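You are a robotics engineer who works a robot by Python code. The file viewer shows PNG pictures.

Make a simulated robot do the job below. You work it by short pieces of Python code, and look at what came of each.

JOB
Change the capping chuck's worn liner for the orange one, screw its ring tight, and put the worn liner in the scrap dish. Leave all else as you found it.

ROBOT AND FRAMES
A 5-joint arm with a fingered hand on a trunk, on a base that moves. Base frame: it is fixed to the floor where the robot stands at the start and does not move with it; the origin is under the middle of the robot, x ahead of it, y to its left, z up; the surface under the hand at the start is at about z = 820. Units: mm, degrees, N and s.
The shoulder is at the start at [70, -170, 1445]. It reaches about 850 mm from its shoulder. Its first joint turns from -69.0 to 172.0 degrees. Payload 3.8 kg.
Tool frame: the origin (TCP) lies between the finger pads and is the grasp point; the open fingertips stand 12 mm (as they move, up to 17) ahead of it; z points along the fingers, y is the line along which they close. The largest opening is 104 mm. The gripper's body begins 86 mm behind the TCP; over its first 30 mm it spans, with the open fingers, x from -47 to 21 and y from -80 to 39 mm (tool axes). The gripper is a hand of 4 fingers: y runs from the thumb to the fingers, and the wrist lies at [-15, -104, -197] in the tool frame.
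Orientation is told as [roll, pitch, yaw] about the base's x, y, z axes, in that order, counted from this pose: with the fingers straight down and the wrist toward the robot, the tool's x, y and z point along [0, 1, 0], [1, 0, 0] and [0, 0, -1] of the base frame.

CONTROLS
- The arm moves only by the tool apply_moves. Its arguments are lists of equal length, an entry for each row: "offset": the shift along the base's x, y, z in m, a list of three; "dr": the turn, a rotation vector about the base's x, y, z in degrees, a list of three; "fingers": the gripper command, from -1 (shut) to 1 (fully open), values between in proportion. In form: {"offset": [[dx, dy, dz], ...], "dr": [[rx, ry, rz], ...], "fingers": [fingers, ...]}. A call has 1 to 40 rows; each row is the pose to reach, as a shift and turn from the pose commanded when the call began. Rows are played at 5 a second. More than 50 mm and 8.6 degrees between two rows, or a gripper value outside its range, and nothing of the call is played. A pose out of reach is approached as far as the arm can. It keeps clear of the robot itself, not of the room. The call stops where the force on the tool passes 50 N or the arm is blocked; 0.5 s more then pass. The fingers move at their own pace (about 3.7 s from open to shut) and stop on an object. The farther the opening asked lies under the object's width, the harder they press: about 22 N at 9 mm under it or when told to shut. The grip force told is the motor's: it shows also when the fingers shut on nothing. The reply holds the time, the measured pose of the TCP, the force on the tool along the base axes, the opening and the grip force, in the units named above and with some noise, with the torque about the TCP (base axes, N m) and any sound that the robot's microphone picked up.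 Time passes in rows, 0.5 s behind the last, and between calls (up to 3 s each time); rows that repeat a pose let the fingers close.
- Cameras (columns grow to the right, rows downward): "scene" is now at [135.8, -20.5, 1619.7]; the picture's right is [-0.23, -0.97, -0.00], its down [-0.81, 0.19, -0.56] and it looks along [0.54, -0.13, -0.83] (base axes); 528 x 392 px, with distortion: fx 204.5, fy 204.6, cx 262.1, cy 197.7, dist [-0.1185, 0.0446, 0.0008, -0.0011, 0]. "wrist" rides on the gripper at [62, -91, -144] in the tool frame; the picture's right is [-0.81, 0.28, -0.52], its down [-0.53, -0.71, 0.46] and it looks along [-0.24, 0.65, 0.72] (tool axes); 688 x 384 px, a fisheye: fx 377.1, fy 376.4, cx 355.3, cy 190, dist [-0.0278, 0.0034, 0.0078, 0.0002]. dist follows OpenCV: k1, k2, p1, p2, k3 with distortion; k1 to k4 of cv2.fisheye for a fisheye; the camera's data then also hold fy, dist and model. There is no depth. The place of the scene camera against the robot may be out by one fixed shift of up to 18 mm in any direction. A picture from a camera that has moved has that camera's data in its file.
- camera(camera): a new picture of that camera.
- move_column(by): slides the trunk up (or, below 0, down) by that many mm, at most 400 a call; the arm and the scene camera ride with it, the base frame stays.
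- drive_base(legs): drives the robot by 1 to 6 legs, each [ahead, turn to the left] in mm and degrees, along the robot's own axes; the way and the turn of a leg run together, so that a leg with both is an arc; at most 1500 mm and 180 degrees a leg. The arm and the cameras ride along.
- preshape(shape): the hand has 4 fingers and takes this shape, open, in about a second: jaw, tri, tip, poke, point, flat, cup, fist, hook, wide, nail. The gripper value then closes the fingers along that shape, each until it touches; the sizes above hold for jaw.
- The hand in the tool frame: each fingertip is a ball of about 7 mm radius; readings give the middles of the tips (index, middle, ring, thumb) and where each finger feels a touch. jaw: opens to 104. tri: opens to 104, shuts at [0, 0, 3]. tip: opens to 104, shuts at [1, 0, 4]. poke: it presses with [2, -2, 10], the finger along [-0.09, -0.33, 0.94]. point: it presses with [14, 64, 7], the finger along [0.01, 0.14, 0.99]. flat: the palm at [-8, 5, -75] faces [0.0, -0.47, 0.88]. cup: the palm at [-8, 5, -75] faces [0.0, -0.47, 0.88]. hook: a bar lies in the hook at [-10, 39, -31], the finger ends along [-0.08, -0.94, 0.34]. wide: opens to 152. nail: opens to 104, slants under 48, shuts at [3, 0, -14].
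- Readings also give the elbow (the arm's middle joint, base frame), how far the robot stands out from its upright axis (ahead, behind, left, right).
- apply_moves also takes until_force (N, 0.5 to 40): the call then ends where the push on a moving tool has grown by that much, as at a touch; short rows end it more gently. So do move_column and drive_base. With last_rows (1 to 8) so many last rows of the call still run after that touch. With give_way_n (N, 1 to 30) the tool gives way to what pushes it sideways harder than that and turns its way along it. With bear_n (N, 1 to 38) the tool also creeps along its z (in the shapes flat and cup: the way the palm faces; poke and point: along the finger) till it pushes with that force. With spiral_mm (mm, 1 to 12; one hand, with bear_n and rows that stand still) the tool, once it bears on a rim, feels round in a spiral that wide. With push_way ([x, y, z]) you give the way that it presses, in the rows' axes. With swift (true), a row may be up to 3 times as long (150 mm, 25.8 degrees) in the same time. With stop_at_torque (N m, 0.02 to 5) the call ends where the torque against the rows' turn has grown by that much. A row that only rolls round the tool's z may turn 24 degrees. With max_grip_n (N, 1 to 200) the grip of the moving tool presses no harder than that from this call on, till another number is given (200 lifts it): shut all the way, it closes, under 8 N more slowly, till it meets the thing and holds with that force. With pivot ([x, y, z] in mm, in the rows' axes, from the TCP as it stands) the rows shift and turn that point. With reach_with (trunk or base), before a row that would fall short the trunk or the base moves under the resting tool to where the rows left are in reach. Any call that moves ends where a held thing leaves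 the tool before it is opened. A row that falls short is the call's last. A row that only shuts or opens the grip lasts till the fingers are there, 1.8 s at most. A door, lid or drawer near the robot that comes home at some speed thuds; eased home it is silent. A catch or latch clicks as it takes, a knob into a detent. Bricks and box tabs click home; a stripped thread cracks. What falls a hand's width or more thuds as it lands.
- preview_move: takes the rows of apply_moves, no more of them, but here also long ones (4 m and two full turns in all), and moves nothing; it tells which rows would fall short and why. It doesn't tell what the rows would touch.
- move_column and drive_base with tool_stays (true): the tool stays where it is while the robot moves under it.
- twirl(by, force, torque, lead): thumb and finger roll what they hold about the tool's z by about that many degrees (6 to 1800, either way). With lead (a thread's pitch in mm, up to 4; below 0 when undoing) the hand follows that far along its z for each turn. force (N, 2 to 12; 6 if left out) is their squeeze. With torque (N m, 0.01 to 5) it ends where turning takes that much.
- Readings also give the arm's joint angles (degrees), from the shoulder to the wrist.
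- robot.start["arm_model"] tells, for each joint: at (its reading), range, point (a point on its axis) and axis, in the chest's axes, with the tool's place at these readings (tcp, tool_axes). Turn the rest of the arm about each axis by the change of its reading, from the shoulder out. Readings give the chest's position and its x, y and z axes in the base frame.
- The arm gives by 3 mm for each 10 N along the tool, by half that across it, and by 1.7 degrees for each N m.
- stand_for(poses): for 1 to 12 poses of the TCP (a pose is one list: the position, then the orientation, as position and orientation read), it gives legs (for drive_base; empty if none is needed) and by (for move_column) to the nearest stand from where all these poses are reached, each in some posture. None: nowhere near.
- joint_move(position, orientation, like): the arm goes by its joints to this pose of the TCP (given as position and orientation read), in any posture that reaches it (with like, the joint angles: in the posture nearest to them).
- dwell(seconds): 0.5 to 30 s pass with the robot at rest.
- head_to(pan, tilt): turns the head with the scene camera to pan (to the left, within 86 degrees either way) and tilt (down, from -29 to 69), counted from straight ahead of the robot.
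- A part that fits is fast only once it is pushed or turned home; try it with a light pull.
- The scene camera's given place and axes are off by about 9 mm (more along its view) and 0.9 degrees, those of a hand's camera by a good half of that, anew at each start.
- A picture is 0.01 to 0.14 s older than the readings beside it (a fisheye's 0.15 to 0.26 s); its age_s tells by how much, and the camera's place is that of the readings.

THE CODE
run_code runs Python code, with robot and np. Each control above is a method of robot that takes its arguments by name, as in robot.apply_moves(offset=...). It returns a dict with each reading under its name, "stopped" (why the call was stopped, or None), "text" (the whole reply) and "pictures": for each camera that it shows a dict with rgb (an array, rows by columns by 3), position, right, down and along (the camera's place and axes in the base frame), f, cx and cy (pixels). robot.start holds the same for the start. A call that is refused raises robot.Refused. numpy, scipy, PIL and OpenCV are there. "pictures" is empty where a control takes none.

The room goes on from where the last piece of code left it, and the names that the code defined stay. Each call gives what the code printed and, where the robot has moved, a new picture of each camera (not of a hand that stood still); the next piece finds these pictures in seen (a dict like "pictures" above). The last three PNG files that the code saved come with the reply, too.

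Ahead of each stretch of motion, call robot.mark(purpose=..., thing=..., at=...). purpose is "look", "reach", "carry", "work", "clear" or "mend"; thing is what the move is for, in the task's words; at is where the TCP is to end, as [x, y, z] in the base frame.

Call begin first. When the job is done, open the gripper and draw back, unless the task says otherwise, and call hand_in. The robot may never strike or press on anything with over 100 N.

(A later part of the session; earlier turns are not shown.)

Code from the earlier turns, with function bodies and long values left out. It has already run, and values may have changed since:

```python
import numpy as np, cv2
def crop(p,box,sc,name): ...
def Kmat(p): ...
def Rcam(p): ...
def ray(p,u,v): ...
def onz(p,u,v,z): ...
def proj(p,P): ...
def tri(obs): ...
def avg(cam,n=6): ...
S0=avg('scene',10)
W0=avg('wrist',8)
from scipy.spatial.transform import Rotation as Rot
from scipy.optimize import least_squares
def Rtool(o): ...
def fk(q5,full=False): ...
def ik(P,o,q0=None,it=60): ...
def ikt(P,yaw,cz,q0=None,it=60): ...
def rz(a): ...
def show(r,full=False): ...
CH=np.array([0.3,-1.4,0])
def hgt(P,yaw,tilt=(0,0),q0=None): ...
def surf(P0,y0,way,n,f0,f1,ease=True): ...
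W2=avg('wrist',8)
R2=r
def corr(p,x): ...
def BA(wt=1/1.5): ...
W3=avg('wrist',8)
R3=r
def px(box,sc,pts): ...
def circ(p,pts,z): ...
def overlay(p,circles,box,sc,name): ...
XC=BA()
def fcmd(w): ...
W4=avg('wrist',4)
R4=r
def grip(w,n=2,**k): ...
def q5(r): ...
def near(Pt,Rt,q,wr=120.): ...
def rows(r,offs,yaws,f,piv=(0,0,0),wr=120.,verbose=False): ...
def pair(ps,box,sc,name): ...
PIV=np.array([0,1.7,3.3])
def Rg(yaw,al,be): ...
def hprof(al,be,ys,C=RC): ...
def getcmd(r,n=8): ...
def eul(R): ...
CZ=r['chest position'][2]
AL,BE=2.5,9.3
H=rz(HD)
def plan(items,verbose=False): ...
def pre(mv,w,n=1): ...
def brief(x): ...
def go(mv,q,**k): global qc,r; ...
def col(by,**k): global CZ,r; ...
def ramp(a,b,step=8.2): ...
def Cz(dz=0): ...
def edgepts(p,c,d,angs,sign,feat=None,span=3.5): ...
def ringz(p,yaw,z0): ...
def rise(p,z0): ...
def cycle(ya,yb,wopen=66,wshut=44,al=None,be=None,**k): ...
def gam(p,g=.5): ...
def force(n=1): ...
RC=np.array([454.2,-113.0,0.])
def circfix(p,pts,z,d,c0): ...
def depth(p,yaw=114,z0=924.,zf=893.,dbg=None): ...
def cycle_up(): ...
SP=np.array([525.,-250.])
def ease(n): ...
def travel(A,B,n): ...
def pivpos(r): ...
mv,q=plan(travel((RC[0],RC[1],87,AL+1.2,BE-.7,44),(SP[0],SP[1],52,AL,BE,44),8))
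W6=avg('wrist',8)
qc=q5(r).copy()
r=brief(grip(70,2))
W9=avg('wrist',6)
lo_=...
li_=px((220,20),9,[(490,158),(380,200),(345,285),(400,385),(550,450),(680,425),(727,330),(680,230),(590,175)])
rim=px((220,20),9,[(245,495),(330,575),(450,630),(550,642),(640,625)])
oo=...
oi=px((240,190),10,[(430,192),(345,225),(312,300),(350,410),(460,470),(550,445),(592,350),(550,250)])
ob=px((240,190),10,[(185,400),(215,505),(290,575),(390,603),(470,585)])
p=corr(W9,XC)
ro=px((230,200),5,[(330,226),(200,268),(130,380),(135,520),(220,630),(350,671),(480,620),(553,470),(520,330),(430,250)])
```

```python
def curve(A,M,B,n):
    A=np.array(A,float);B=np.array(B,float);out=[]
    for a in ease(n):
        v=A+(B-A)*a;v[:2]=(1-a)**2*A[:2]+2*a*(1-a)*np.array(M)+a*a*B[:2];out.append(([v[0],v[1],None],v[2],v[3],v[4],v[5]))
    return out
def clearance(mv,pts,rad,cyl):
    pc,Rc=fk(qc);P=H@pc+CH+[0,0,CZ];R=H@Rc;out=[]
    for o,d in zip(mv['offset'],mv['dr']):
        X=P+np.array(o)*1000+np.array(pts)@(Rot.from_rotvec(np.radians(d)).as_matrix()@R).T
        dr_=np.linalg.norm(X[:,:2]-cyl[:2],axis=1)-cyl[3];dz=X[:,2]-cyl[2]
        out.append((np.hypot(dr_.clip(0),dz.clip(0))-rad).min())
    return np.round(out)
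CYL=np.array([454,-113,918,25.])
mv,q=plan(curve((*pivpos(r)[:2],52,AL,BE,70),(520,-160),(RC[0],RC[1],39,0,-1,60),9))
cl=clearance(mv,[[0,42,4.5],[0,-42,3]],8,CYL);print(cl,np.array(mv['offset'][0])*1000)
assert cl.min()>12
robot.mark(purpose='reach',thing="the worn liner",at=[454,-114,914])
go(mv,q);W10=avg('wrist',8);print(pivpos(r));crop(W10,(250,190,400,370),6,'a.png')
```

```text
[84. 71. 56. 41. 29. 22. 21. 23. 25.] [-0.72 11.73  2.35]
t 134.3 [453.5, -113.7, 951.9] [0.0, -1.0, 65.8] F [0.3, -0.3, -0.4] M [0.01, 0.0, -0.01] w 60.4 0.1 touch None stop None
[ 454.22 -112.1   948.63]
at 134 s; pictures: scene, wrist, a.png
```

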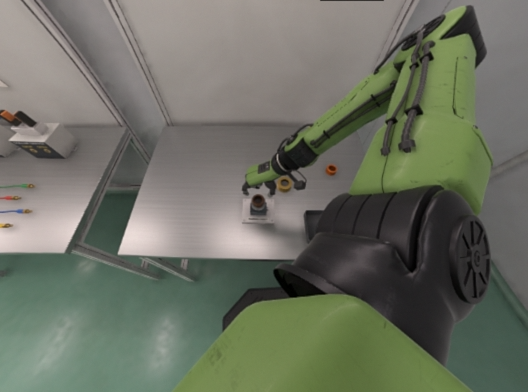

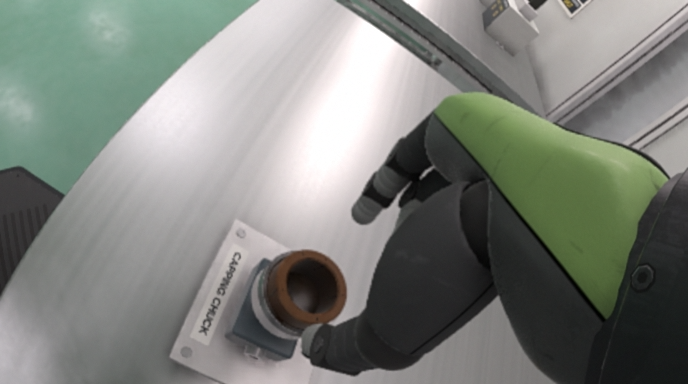

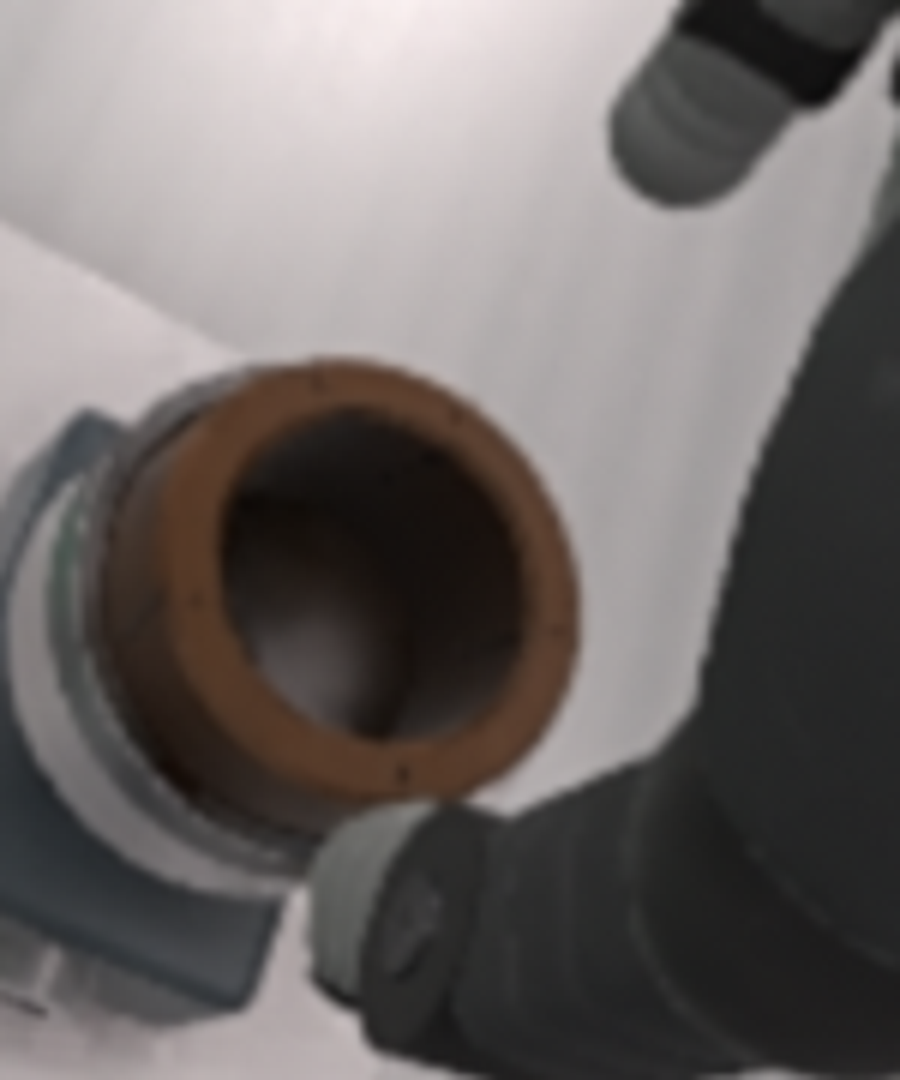

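```python
p=corr(W10,XC)
li10=px((250,190),6,[(345,407),(260,450),(221,550),(250,660),(320,725),(400,742),(490,700),(527,600),(495,490),(420,425)])
lo10=px((250,190),6,[(335,357),(450,390),(545,490),(580,610),(555,715),(490,780),(163,530),(185,660),(260,765),(205,420)])
for z in(915,917,919,921):print(circ(p,li10,z),circ(p,lo10,z))
print(r['fingertips'],CZ)
col(-37,until_force=5);print(pivpos(r));W11=avg('wrist',6)
if r['stopped'] is None:
    r=brief(grip(25,3,max_grip_n=12));print(r['fingertips'])
W12=avg('wrist',8);R12=r;CZ12=CZ;Q12=qc.copy();pair([W11,W12],(260,190,410,370),5,'a.png')
```

```text
(array([ 452.4 , -113.47,  915.  ]), np.float64(31.66), np.float64(0.26)) (array([ 452.3 , -113.99,  915.  ]), np.float64(42.72), np.float64(0.29))
(array([ 451.42, -114.11,  917.  ]), np.float64(31.31), np.float64(0.26)) (array([ 451.32, -114.63,  917.  ]), np.float64(42.25), np.float64(0.29))
(array([ 450.44, -114.75,  919.  ]), np.float64(30.95), np.float64(0.25)) (array([ 450.34, -115.26,  919.  ]), np.float64(41.77), np.float64(0.29))
(array([ 449.46, -115.39,  921.  ]), np.float64(30.6), np.float64(0.25)) (array([ 449.36, -115.89,  921.  ]), np.float64(41.29), np.float64(0.28))
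[[0.1, 37.7, 3.7], [-8.5, -4.7, -47.0], [-25.1, -7.5, -54.9], [0.5, -37.7, 3.0]] 1351.2
t 137.0 [453.9, -114.2, 916.0] [0.0, -1.0, 65.9] F [-0.5, -0.1, -0.4] M [0.0, -0.01, 0.01] w 60.7 0.1 touch None stop None
[ 454.62 -112.6   912.73]
t 138.7 [454.4, -113.9, 913.9] [0.1, -0.9, 65.8] F [0.29, 0.51, 0.71] M [-0.01, 0.02, 0.02] w 37.1 11.6 touch [[1.9, 22.1, 3.7], None, None, [-1.1, -21.5, 2.7]] stop None
[[0.7, 25.6, 4.8], [-8.8, -2.9, -54.2], [-24.9, -5.9, -63.8], [0.2, -27.3, 3.5]]
at 139 s; pictures: scene, wrist, a.png
```

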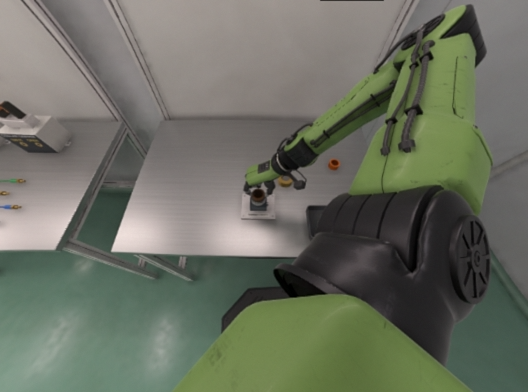

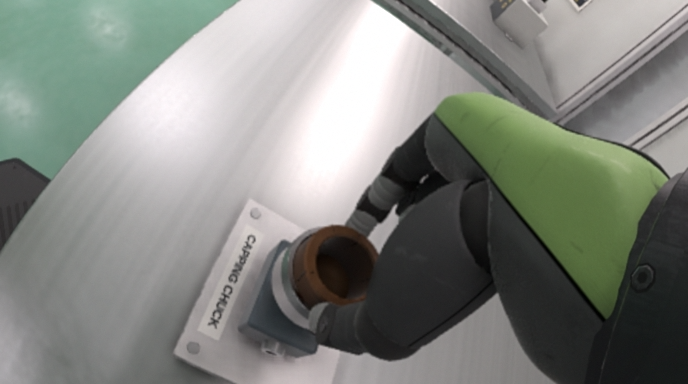

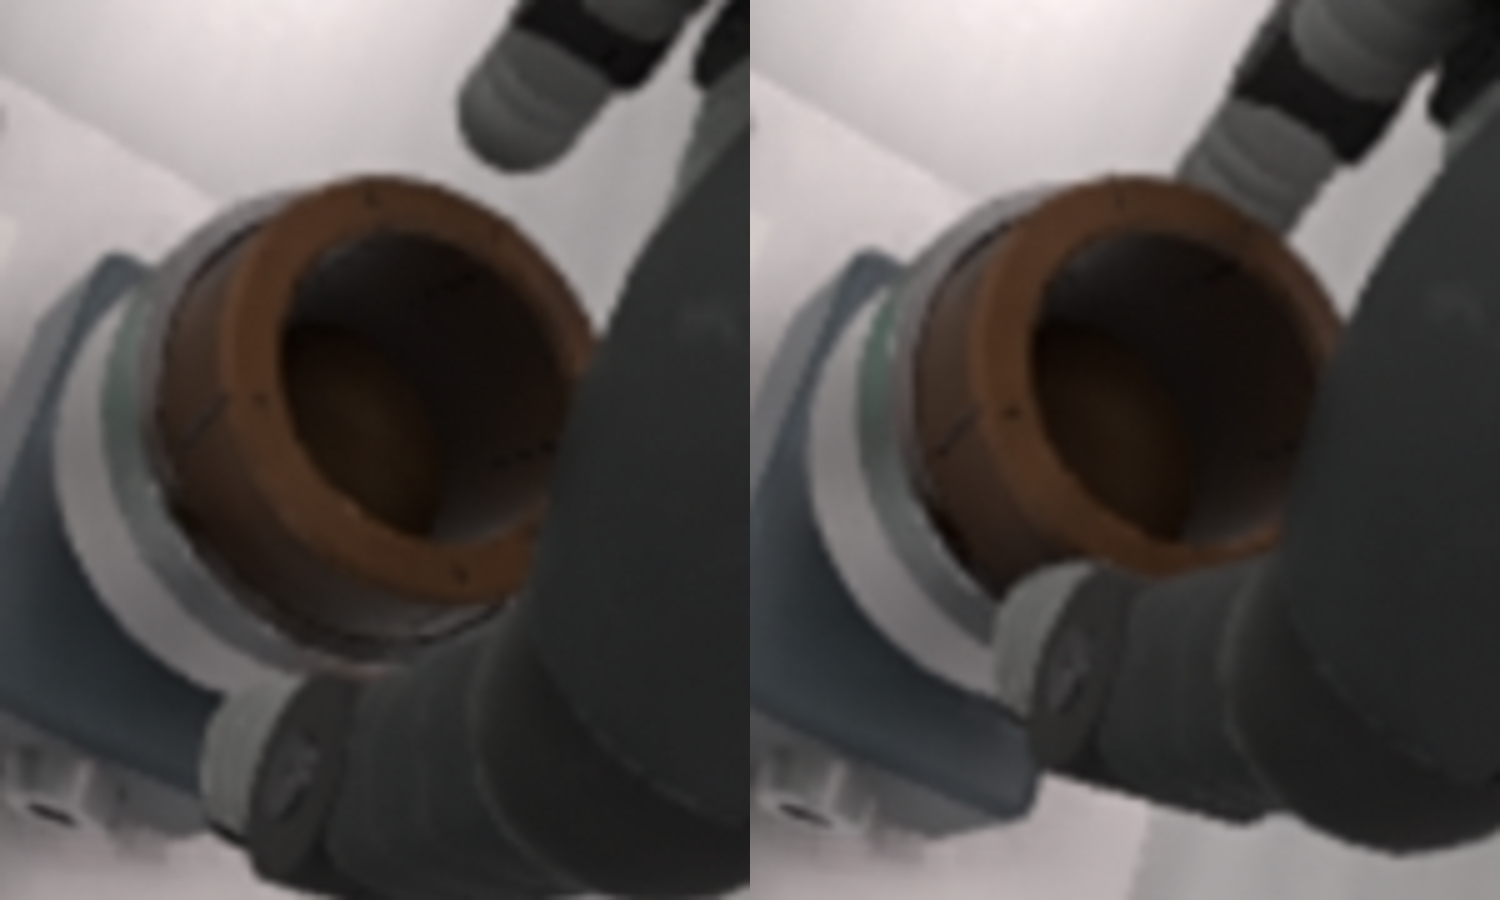

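```python
robot.mark(purpose='carry',thing="the worn liner, to the scrap dish",at=[315,-310,848])
col(20,until_force=10);W13=avg('wrist',6)
if r['stopped'] is None and r['gripper_width']>33:
    col(95);W14=avg('wrist',8)
    DP=(315,-310)
    mv,q=plan(curve((RC[0],RC[1],39,0,-1,25),(400,-225),(*DP,22,0,-1,25),11),True)
    print(robot.preview_move(**mv)['text'])
    pair([W13,W14],(220,190,410,384),4,'a.png')
```

```text
t 140.6 [453.0, -114.0, 934.4] [0.0, -1.0, 65.9] F [0.5, 0.0, -0.1] M [-0.01, 0.0, 0.01] w 36.4 5.1 touch [[1.3, 20.4, 3.4], None, None, [0.3, -22.0, 3.3]] stop None
t 142.3 [453.2, -113.8, 1030.6] [0.1, -1.0, 65.8] F [-0.4, -0.3, -0.6] M [-0.01, -0.05, 0.0] w 36.3 5.2 touch [[0.9, 20.2, 4.1], None, None, [-0.8, -21.6, 2.9]] stop None
38.1 tcp [ 447.92 -125.8  1017.53] dev [-0. -0.  0.] [-54.64  99.13 119.57  -6.9   68.14]
36.9 tcp [ 439.39 -142.16 1001.54] dev [-0. -0.  0.] [-56.02  94.93 118.04  -6.25  64.73]
35.3 tcp [ 428.21 -162.24  982.87] dev [-0. -0.  0.] [-57.5   89.92 115.92  -5.07  60.78]
33.5 tcp [ 414.75 -184.63  963.1 ] dev [-0. -0.  0.] [-58.88  84.53 113.27  -3.31  56.68]
31.5 tcp [ 399.48 -208.03  943.47] dev [-0. -0.  0.] [-60.07  79.12 110.18  -1.03  52.74]
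29.5 tcp [ 383.01 -231.24  924.94] dev [-0. -0.  0.] [-61.02  73.99 106.77   1.63  49.16]
27.5 tcp [ 366.09 -253.18  908.21] dev [-0. -0.  0.] [-61.71  69.35 103.24   4.49  46.08]
25.7 tcp [ 349.63 -272.94  893.82] dev [-0. -0.  0.] [-62.18  65.32  99.79   7.33  43.55]
24.1 tcp [ 334.67 -289.69  882.08] dev [-0. -0.  0.] [-62.45  62.02  96.64   9.94  41.57]
22.9 tcp [ 322.34 -302.72  873.26] dev [-0. -0.  0.] [-62.59  59.51  94.03  12.1   40.13]
22.0 tcp [ 313.84 -311.32  867.58] dev [-0. -0.  0.] [-62.64  57.88  92.23  13.6   39.23]
every row is in reach
fingertips at the last pose, as now bent (base frame): [[331.0, -292.0, 865.0], [319.0, -319.0, 926.0], [330.0, -332.0, 933.0], [295.0, -332.0, 865.0]]
at 142 s; pictures: scene, wrist, a.png
```

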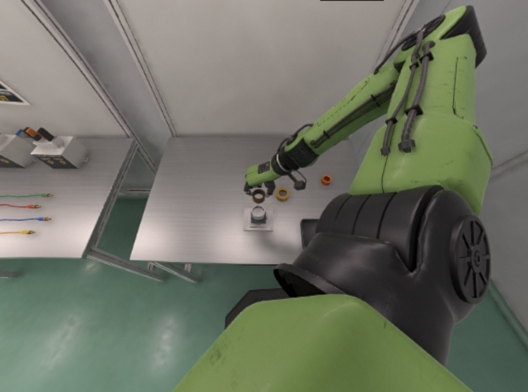

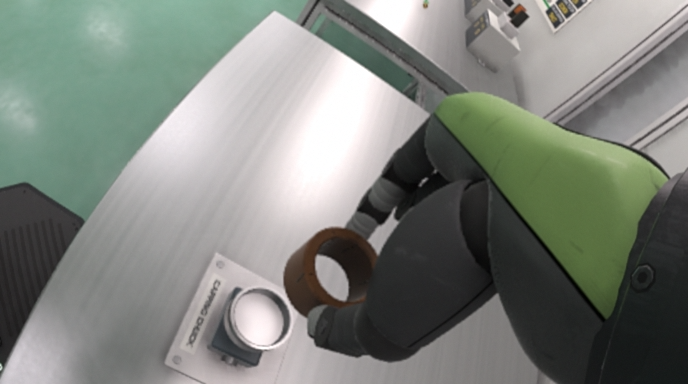

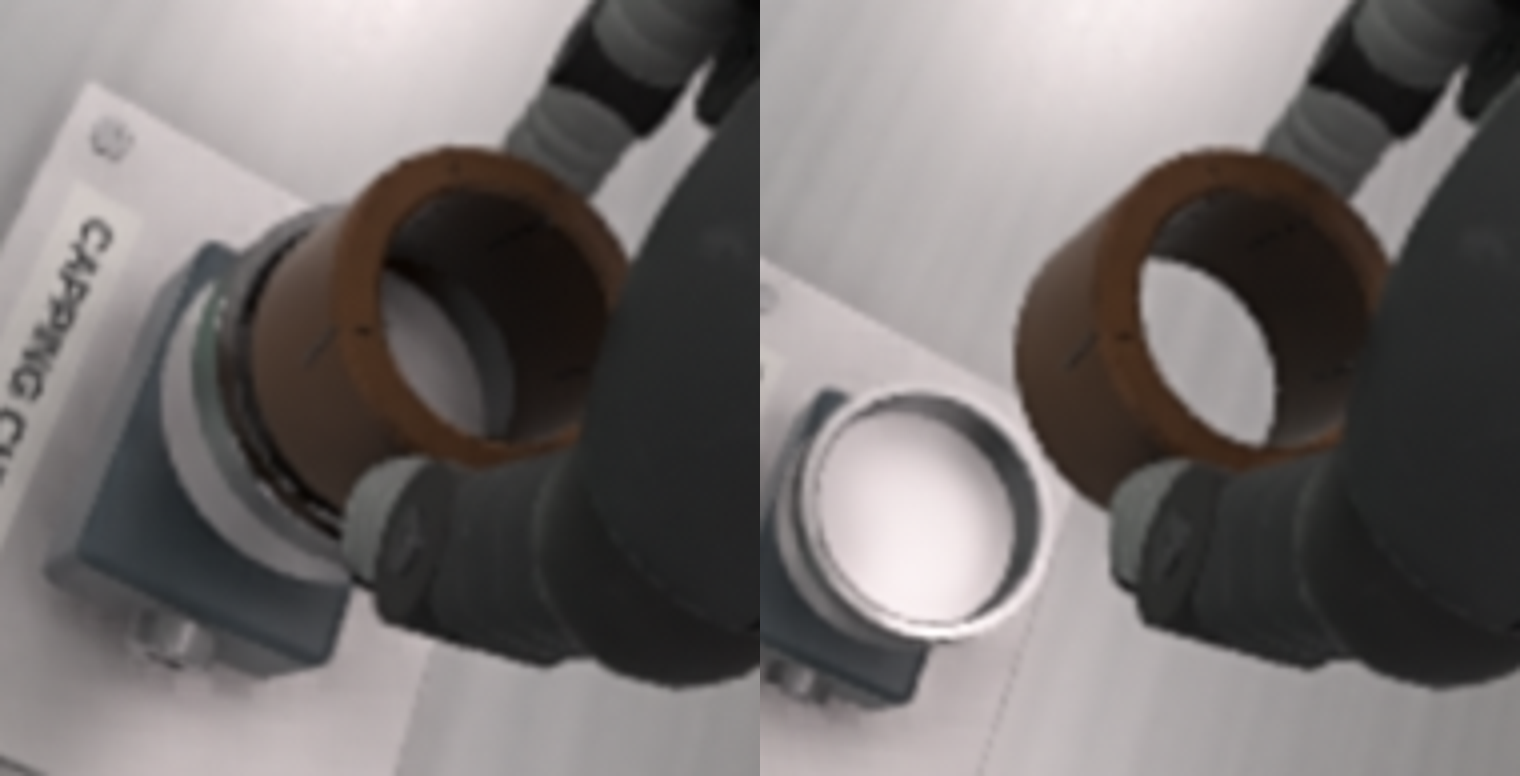

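```python
go(mv,q);W15=avg('wrist',6)
if r['stopped'] is None and r['gripper_width']>33:
    col(-28,until_force=2);print(pivpos(r))
crop(W15,(0,0,688,384),2,'a.png')
```

```text
t 144.9 [313.5, -311.3, 869.1] [-0.2, -1.1, 49.0] F [0.8, 0.7, 0.8] M [-0.03, -0.01, 0.01] w 35.3 5.2 touch [[0.9, 20.6, 4.0], None, None, [-1.2, -22.6, 2.5]] stop None
t 146.9 [314.2, -309.5, 848.8] [-0.1, -1.0, 48.9] F [-0.2, -0.6, -1.3] M [0.02, 0.0, 0.02] w 35.5 5.2 touch [[1.2, 20.2, 3.7], None, None, [-1.0, -22.2, 3.1]] stop the force on the tool changed by as much as was asked; the commanded pose is now the measured one
[ 315.36 -308.18  845.53]
at 147 s; pictures: scene, wrist, a.png
```

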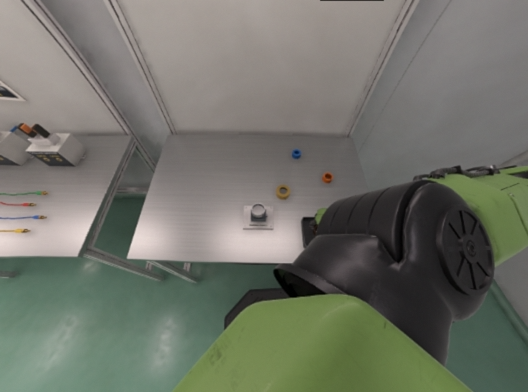

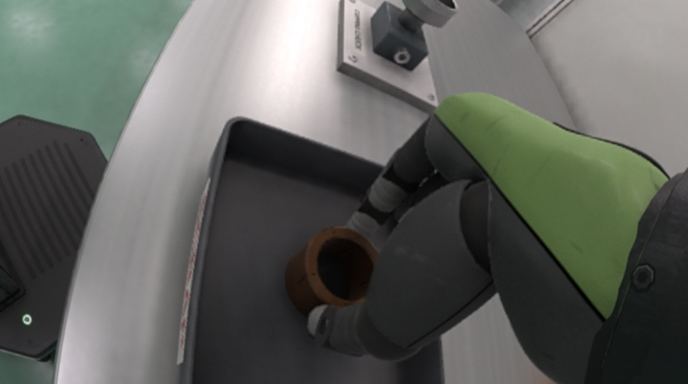

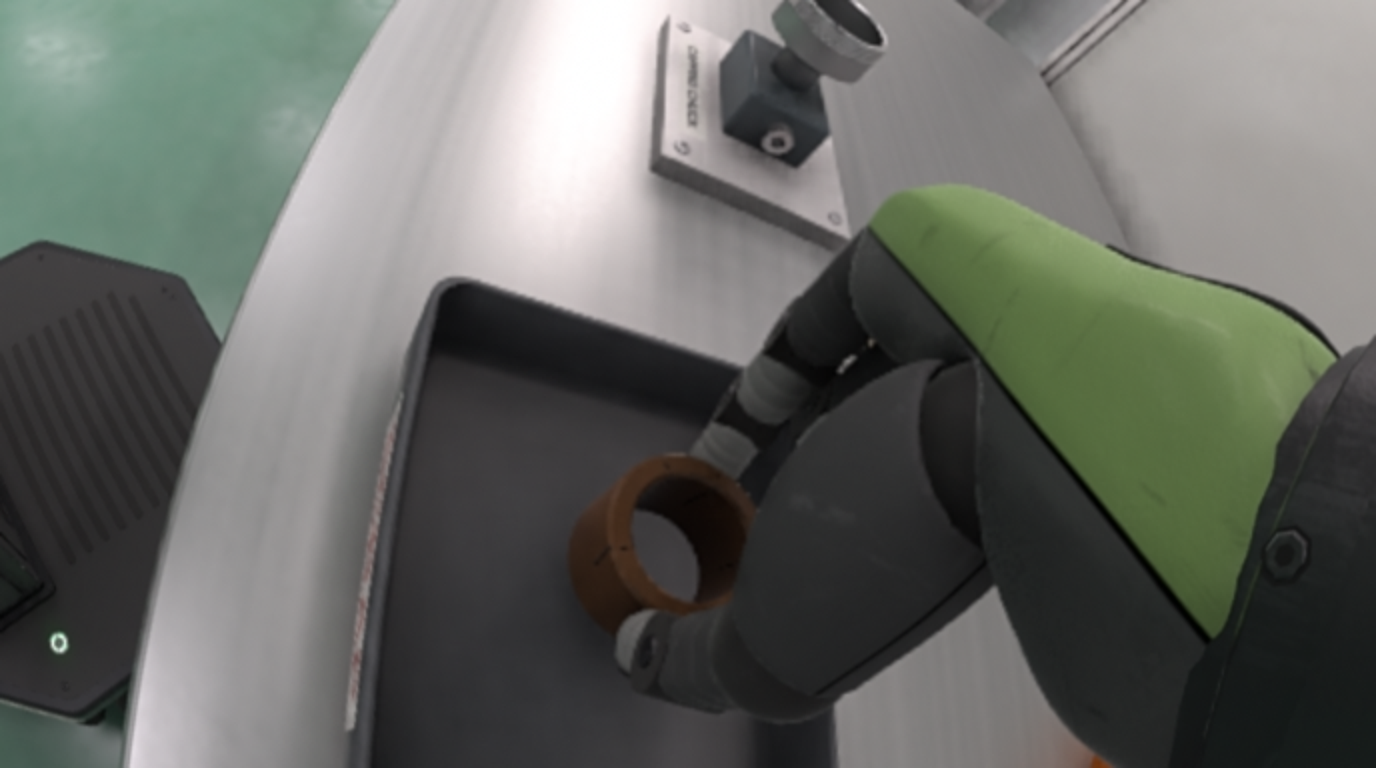

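```python
qc=q5(r).copy()
robot.mark(purpose='clear',thing="the worn liner",at=[314,-310,880])
r=brief(grip(60,2));col(30);W16=avg('wrist',4)
OP=np.array([520.3,-471.3])
robot.mark(purpose='reach',thing="the orange liner",at=[520,-471,845])
mv,q=plan(travel((*pivpos(r)[:2],22,0,-1,60),(OP[0]+1.4,OP[1]+1,10,0,-1,62),11))
go(mv,q);col(876-pivpos(r)[2]);print(pivpos(r));W17=avg('wrist',8)
crop(W16,(150,100,450,384),3,'b.png');crop(W17,(250,190,400,370),6,'a.png')
```

```text
t 148.4 [314.0, -309.4, 849.0] [-0.1, -1.0, 48.9] F [0.09, 0.03, -0.11] M [-0.05, 0.01, 0.0] w 63.8 0.1 touch None stop None
t 149.5 [315.1, -309.3, 877.5] [0.0, -1.0, 48.9] F [0.2, 0.3, 0.3] M [0.01, -0.01, 0.01] w 63.8 0.1 touch None stop None
t 152.1 [520.3, -471.9, 997.4] [0.2, -0.8, 36.6] F [-1.5, 0.3, 0.9] M [0.0, -0.01, -0.01] w 65.3 0.1 touch None stop None
t 154.0 [519.5, -470.9, 880.1] [0.1, -0.9, 36.6] F [-0.1, -0.2, -0.5] M [-0.02, -0.01, 0.03] w 65.3 0.0 touch None stop None
[ 520.9  -469.85  876.83]
at 154 s; pictures: scene, wrist, b.png, a.png
```

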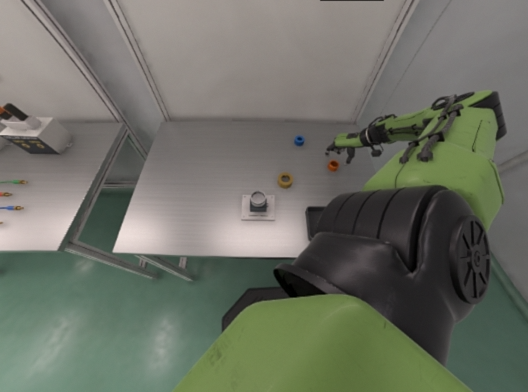

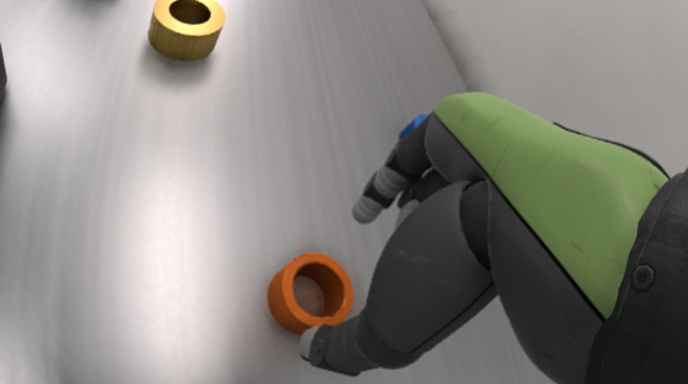

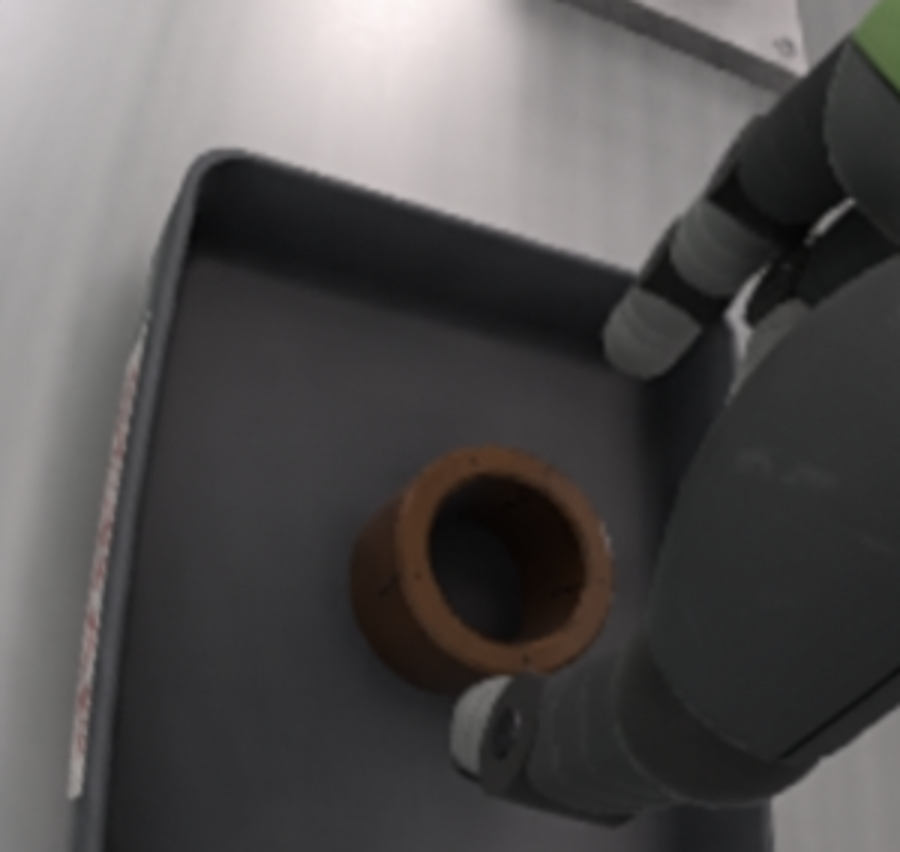

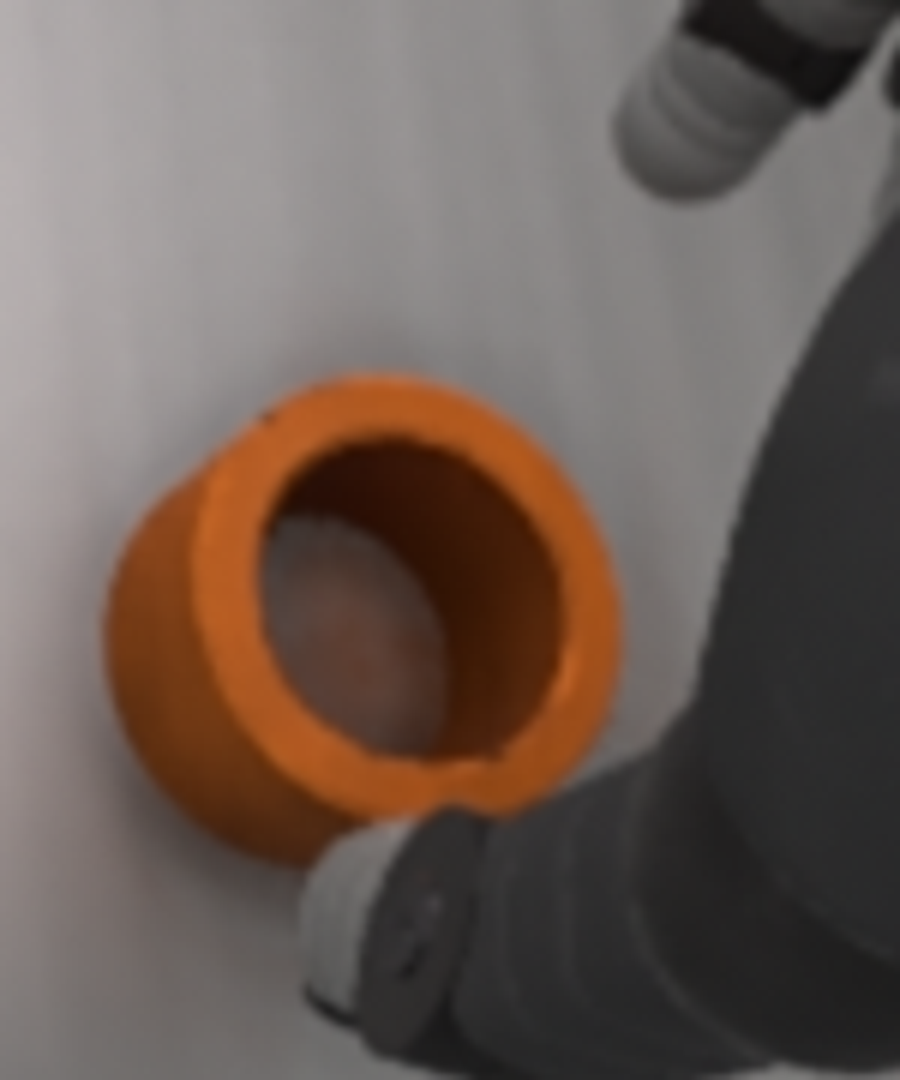

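```python
p=corr(W17,XC)
oi17=px((250,190),6,[(385,437),(295,478),(259,570),(285,675),(355,742),(440,760),(525,720),(563,620),(535,525),(465,458)])
oo17=px((250,190),6,[(380,372),(490,405),(585,505),(623,630),(600,735),(535,800),(193,560),(222,690),(300,787),(240,437)])
for z in(845,847,849,851):print(circ(p,oi17,z),circ(p,oo17,z))
print(r['position'],'earlier hand [453.5,-113.7,951.9] yaw 65.8')
a=circ(corr(W10,XC),lo10,917.5)[0]-[453.5,-113.7,951.9];print('worn in hand',a@Rtool([0,0,65.8]))
for z in (847,849):print('orange in hand',(circ(p,oo17,z)[0]-r['position'])@Rtool([0,0,36.6]))
```

```text
(array([ 520.28, -472.37,  845.  ]), np.float64(30.69), np.float64(0.1)) (array([ 520.38, -472.48,  845.  ]), np.float64(43.38), np.float64(0.18))
(array([ 519.09, -472.41,  847.  ]), np.float64(30.35), np.float64(0.09)) (array([ 519.19, -472.52,  847.  ]), np.float64(42.89), np.float64(0.18))
(array([ 517.9 , -472.46,  849.  ]), np.float64(30.0), np.float64(0.09)) (array([ 518.  , -472.56,  849.  ]), np.float64(42.4), np.float64(0.17))
(array([ 516.71, -472.5 ,  851.  ]), np.float64(29.65), np.float64(0.09)) (array([ 516.81, -472.61,  851.  ]), np.float64(41.91), np.float64(0.17))
[519.5, -470.9, 880.1] earlier hand [453.5,-113.7,951.9] yaw 65.8
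worn in hand [ 1.76 -1.98 34.4 ]
orange in hand [-1.12 -1.22 33.1 ]
orange in hand [-0.44 -2.2  31.1 ]
at 154 s; pictures: none, as the robot has not moved
```

```python
col(-33,until_force=4)
W18=avg('wrist',6)
C=[OP[0]+1.4+.2,OP[1]+1-1.8,None]
mv,q=plan([(C,10,0,-1,56)]+[(C,10,0,-1,22)]*3)
if r['stopped'] is None: go(mv,q,max_grip_n=14);print(r['fingertips'])
W19=avg('wrist',8);pair([W12,W19],(260,190,410,370),5,'a.png')
```

```text
t 156.5 [519.6, -469.6, 847.6] [0.3, -0.9, 36.7] F [-0.1, -0.4, -0.9] M [0.02, 0.01, 0.0] w 65.3 0.0 touch None stop None
t 158.4 [518.1, -473.3, 847.6] [0.3, -0.9, 36.7] F [0.29, 0.29, 0.05] M [0.01, 0.02, 0.03] w 35.1 6.6 touch [[-1.4, 19.7, 4.0], None, None, [-1.4, -22.3, 3.6]] stop None
[[-0.3, 24.5, 4.2], [-8.6, -4.2, -55.5], [-24.9, -6.2, -63.9], [0.5, -26.7, 3.1]]
at 158 s; pictures: scene, wrist, a.png
```

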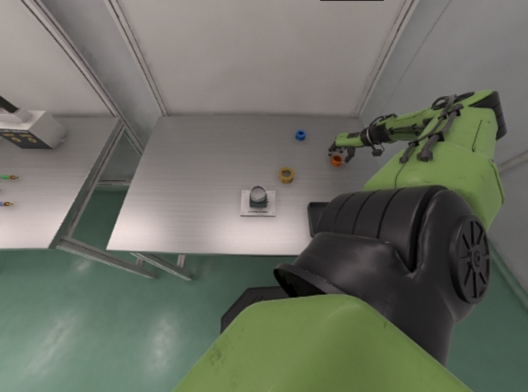

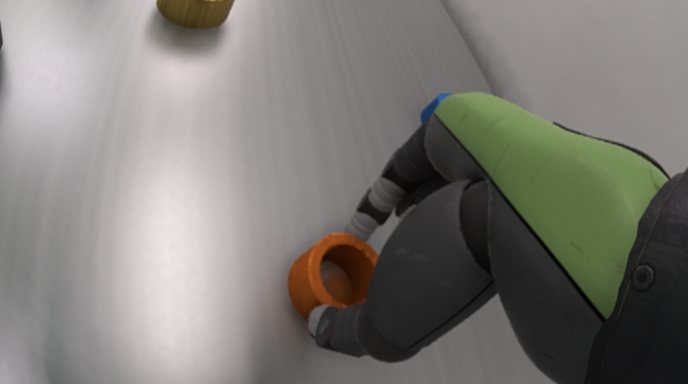

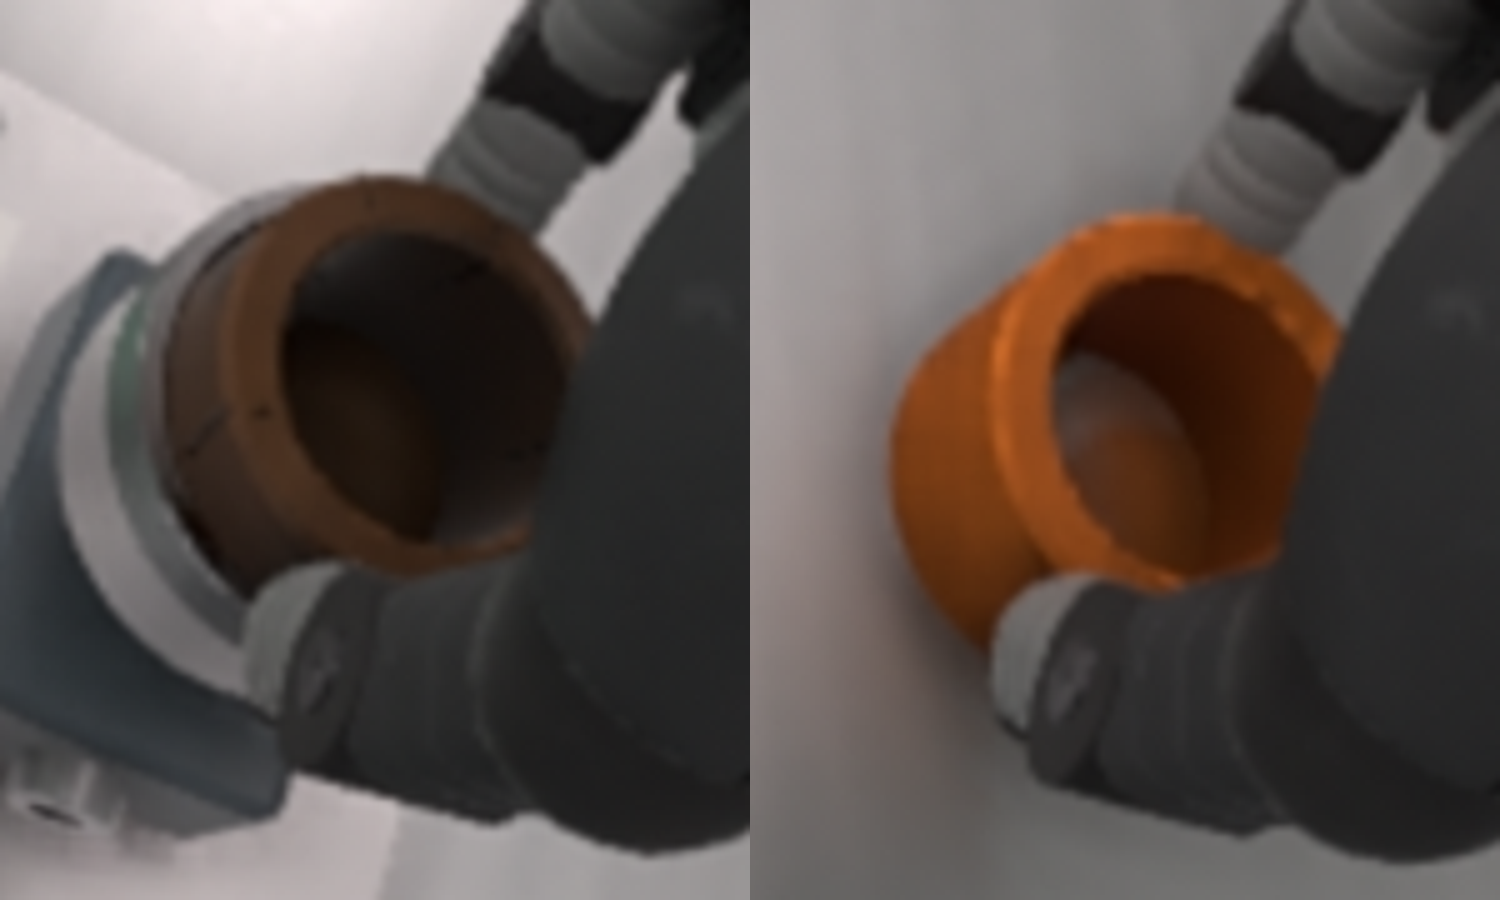

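```python
# wrist camera in the tool frame, from the start readings
def toolcam(p):
    q=dict(p);q.update(TC);return corr(q,XC)
ps=[(W2,R2),(W3,R3),(W4,R4),(W12,R12),(W19,r)]
TC=dict(position=np.mean([(w['position']-x['position'])@Rtool(x['orientation']) for w,x in ps],0))
for k in('right','down','along'):TC[k]=np.mean([w[k]@Rtool(x['orientation']) for w,x in ps],0)
print(TC)
def fitcyl(p,sets,x0,fix_tilt=None):
    """sets: (pixels, depth below top along axis, diameter). Pose of a cylinder in the tool frame."""
    p=toolcam(p);o=p['position'];rs=[np.array([ray(p,u,v) for u,v in pts]) for pts,_,_ in sets]
    def f(x):
        t=x[3:5] if fix_tilt is None else fix_tilt
        n=np.array([np.radians(t[0]),np.radians(t[1]),1.]);n/=np.linalg.norm(n);e=[x[3:5]*1e-3]
        for D,(pts,dz,d) in zip(rs,sets):
            c=x[:3]+n*dz;Q=o+D*(((c-o)@n)/(D@n))[:,None];e.append(np.linalg.norm(Q-c,axis=1)-d/2)
        return np.concatenate(e)
    z=least_squares(f,np.r_[x0,0,0]);return z.x,round(float(np.std(z.fun)),2)
B=(260,190)
wo=px(B,5,[(385,176),(300,205),(500,218),(580,315),(222,350),(250,470),(320,550)]);wi=px(B,5,[(395,232),(315,265),(280,350),(310,455),(380,525),(450,546),(490,265),(555,345)])
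sh=lambda L:[(u-750,v) for u,v in L]
go_=px(B,5,sh([(1150,213),(1070,238),(1240,243),(1325,315),(992,390),(1015,500),(1060,560)]));gi=px(B,5,sh([(1160,274),(1085,305),(1052,390),(1080,490),(1150,565),(1250,303),(1310,370)]));gb=px(B,5,sh([(891,470),(912,565),(965,635),(910,380)]))
print('worn',fitcyl(W12,[(wo,0,42),(wi,0,31)],[0,0,-3],(0,-1)))
print('orange',fitcyl(W19,[(go_,0,42),(gi,0,30),(gb,26,42)],[0,0,-3],(0,-1)),fitcyl(W19,[(go_,0,42),(gi,0,30),(gb,26,42)],[0,0,-3]))
```

```text
{'position': array([  61.91,  -90.14, -142.89]), 'right': array([-0.81,  0.28, -0.52]), 'down': array([-0.53, -0.71,  0.46]), 'along': array([-0.24,  0.65,  0.72])}
worn (array([ 0.37,  0.05, -0.02, -0.  , -0.  ]), 0.22)
orange (array([-3.42, -1.09,  2.42, -0.  ,  0.  ]), 0.3) (array([-3.49, -0.92,  2.86, -0.69, -0.03]), 0.24)
at 158 s; pictures: none, as the robot has not moved
```

```python
robot.mark(purpose='mend',thing="grip the orange liner lower",at=[519,-476,843.5])
C=[C[0]+1.2,C[1]-3.0,None]
mv,q=plan([(C,10,0,-1,52)]*2)
go(pre(mv,52),q);col(-2.5)
W20=avg('wrist',8);pair([W18,W20],(260,190,410,370),5,'a.png')
```

```text
t 160.1 [521.7, -476.8, 850.3] [0.2, -0.9, 36.6] F [-0.7, 0.2, 0.4] M [-0.02, 0.02, 0.0] w 53.1 0.1 touch None stop None
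t 160.7 [521.9, -475.1, 848.0] [0.3, -0.8, 36.7] F [0.5, 0.3, -0.2] M [-0.01, -0.01, 0.01] w 53.1 0.2 touch None stop None
at 161 s; pictures: scene, wrist, a.png
```

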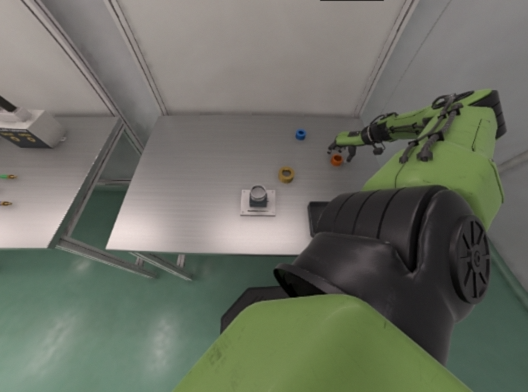

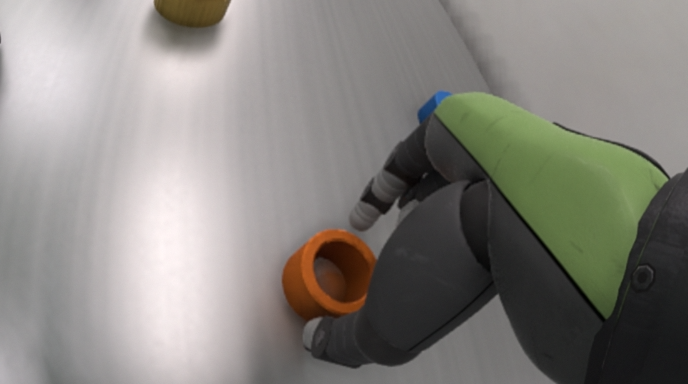

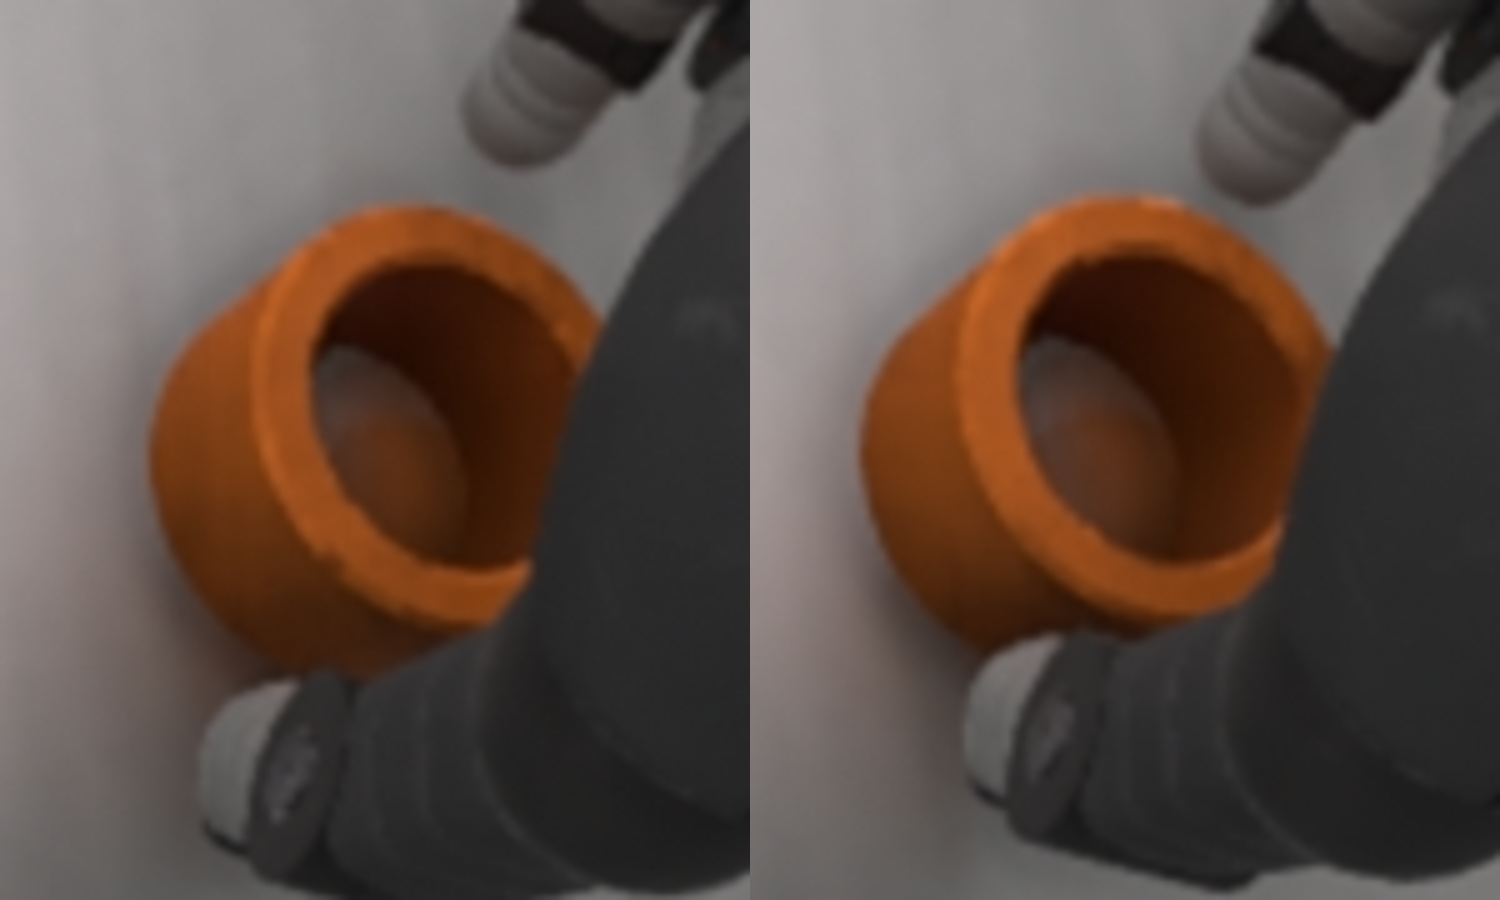

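```python
o20=px(B,5,sh([(1125,195),(1040,220),(1230,235),(1310,315),(958,380),(985,490),(1060,580),(1170,618),(1250,590)]));i20=px(B,5,sh([(1135,255),(1055,285),(1020,375),(1050,480),(1115,545),(1180,564),(1260,535),(1298,400),(1230,290)]));b20=px(B,5,sh([(862,450),(885,545),(945,625),(880,365)]))
x,_=fitcyl(W20,[(o20,0,42),(i20,0,30),(b20,26,42)],[0,0,-3],(0,-1));print(x,_,fitcyl(W20,[(o20,0,42),(i20,0,30),(b20,26,42)],[0,0,-3]))
Pc,Rc=getcmd(r);print('cmd',Pc,eul(Rc),'mine',H@fk(qc)[0]+CH+[0,0,CZ],qc,q5(r),CZ,r['chest position'],r['fingertips'])
```

```text
[ 0.01 -0.83  2.8  -0.    0.  ] 0.51 (array([-0.18, -0.49,  3.69, -0.68,  1.2 ]), 0.4)
cmd [ 521.74 -475.83  847.72] [ 0.36 -1.83 37.42] mine [ 521.69 -476.15  848.  ] [-53.41  80.92  54.    42.23  72.97] [-53.5  81.1  53.8  42.5  73.3] 1286.9759225198845 [0.7, -1.5, 1286.1] [[-0.4, 32.8, 5.4], [-8.7, -4.1, -47.5], [-24.7, -6.8, -55.2], [0.3, -34.7, 2.4]]
at 161 s; pictures: scene, wrist
```

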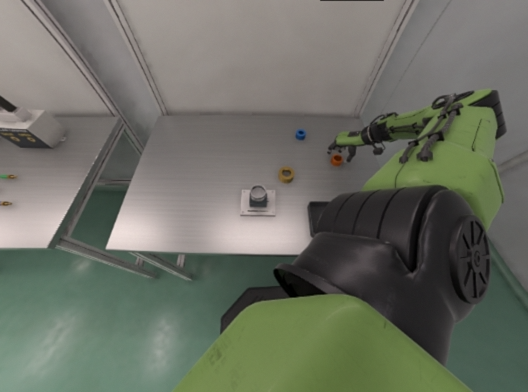

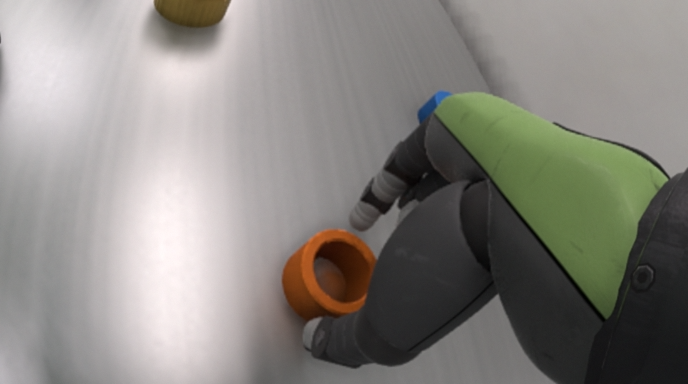

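```python
col(-4.0)
r=brief(grip(22,3,max_grip_n=14));print(r['fingertips']);W21=avg('wrist',6)
robot.mark(purpose='carry',thing="the orange liner, into the chuck",at=[454,-114,914])
assert 33<r['gripper_width']<42
col(CZ12+32-CZ);W22=avg('wrist',6)
mv,q=plan(curve((C[0],C[1],10,0,-1,22),(585,-215),(RC[0],RC[1],39,0,-1,22),13))
cl=clearance(mv,[[21*np.cos(a),21*np.sin(a),26] for a in np.linspace(0,6.28,16)],0,np.array([454,-113,903,26.]));print(cl,np.array(mv['offset'])[:,2]*1000)
pair([W12,W21,W22],(260,190,410,370),4,'a.png')
```

```text
t 161.5 [521.2, -475.9, 844.3] [0.3, -0.9, 36.7] F [-0.4, -1.1, -1.0] M [0.01, -0.01, -0.02] w 53.1 0.1 touch None stop None
t 163.0 [521.1, -475.8, 844.3] [0.3, -0.9, 36.7] F [-0.09, -0.03, -0.2] M [0.01, 0.03, 0.0] w 36.2 13.9 touch [[0.7, 20.4, 4.2], None, None, [-1.1, -21.7, 3.5]] stop None
[[-0.9, 23.8, 3.6], [-9.0, -3.7, -55.6], [-24.9, -7.0, -63.2], [0.3, -27.2, 3.4]]
t 164.3 [521.9, -475.5, 906.2] [0.3, -0.8, 36.6] F [0.2, 0.3, 0.0] M [0.04, 0.01, -0.01] w 36.2 14.1 touch [[1.0, 20.1, 3.7], None, None, [-1.1, -22.2, 2.4]] stop None
[303. 275. 243. 208. 171. 135. 100.  68.  37.  11.  10.  14.  17.] [ -5.32 -10.11 -12.49 -11.71  -7.96  -2.02   5.17  12.68  19.85  26.23
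  31.6   35.82  38.72]
at 164 s; pictures: scene, wrist, a.png
```

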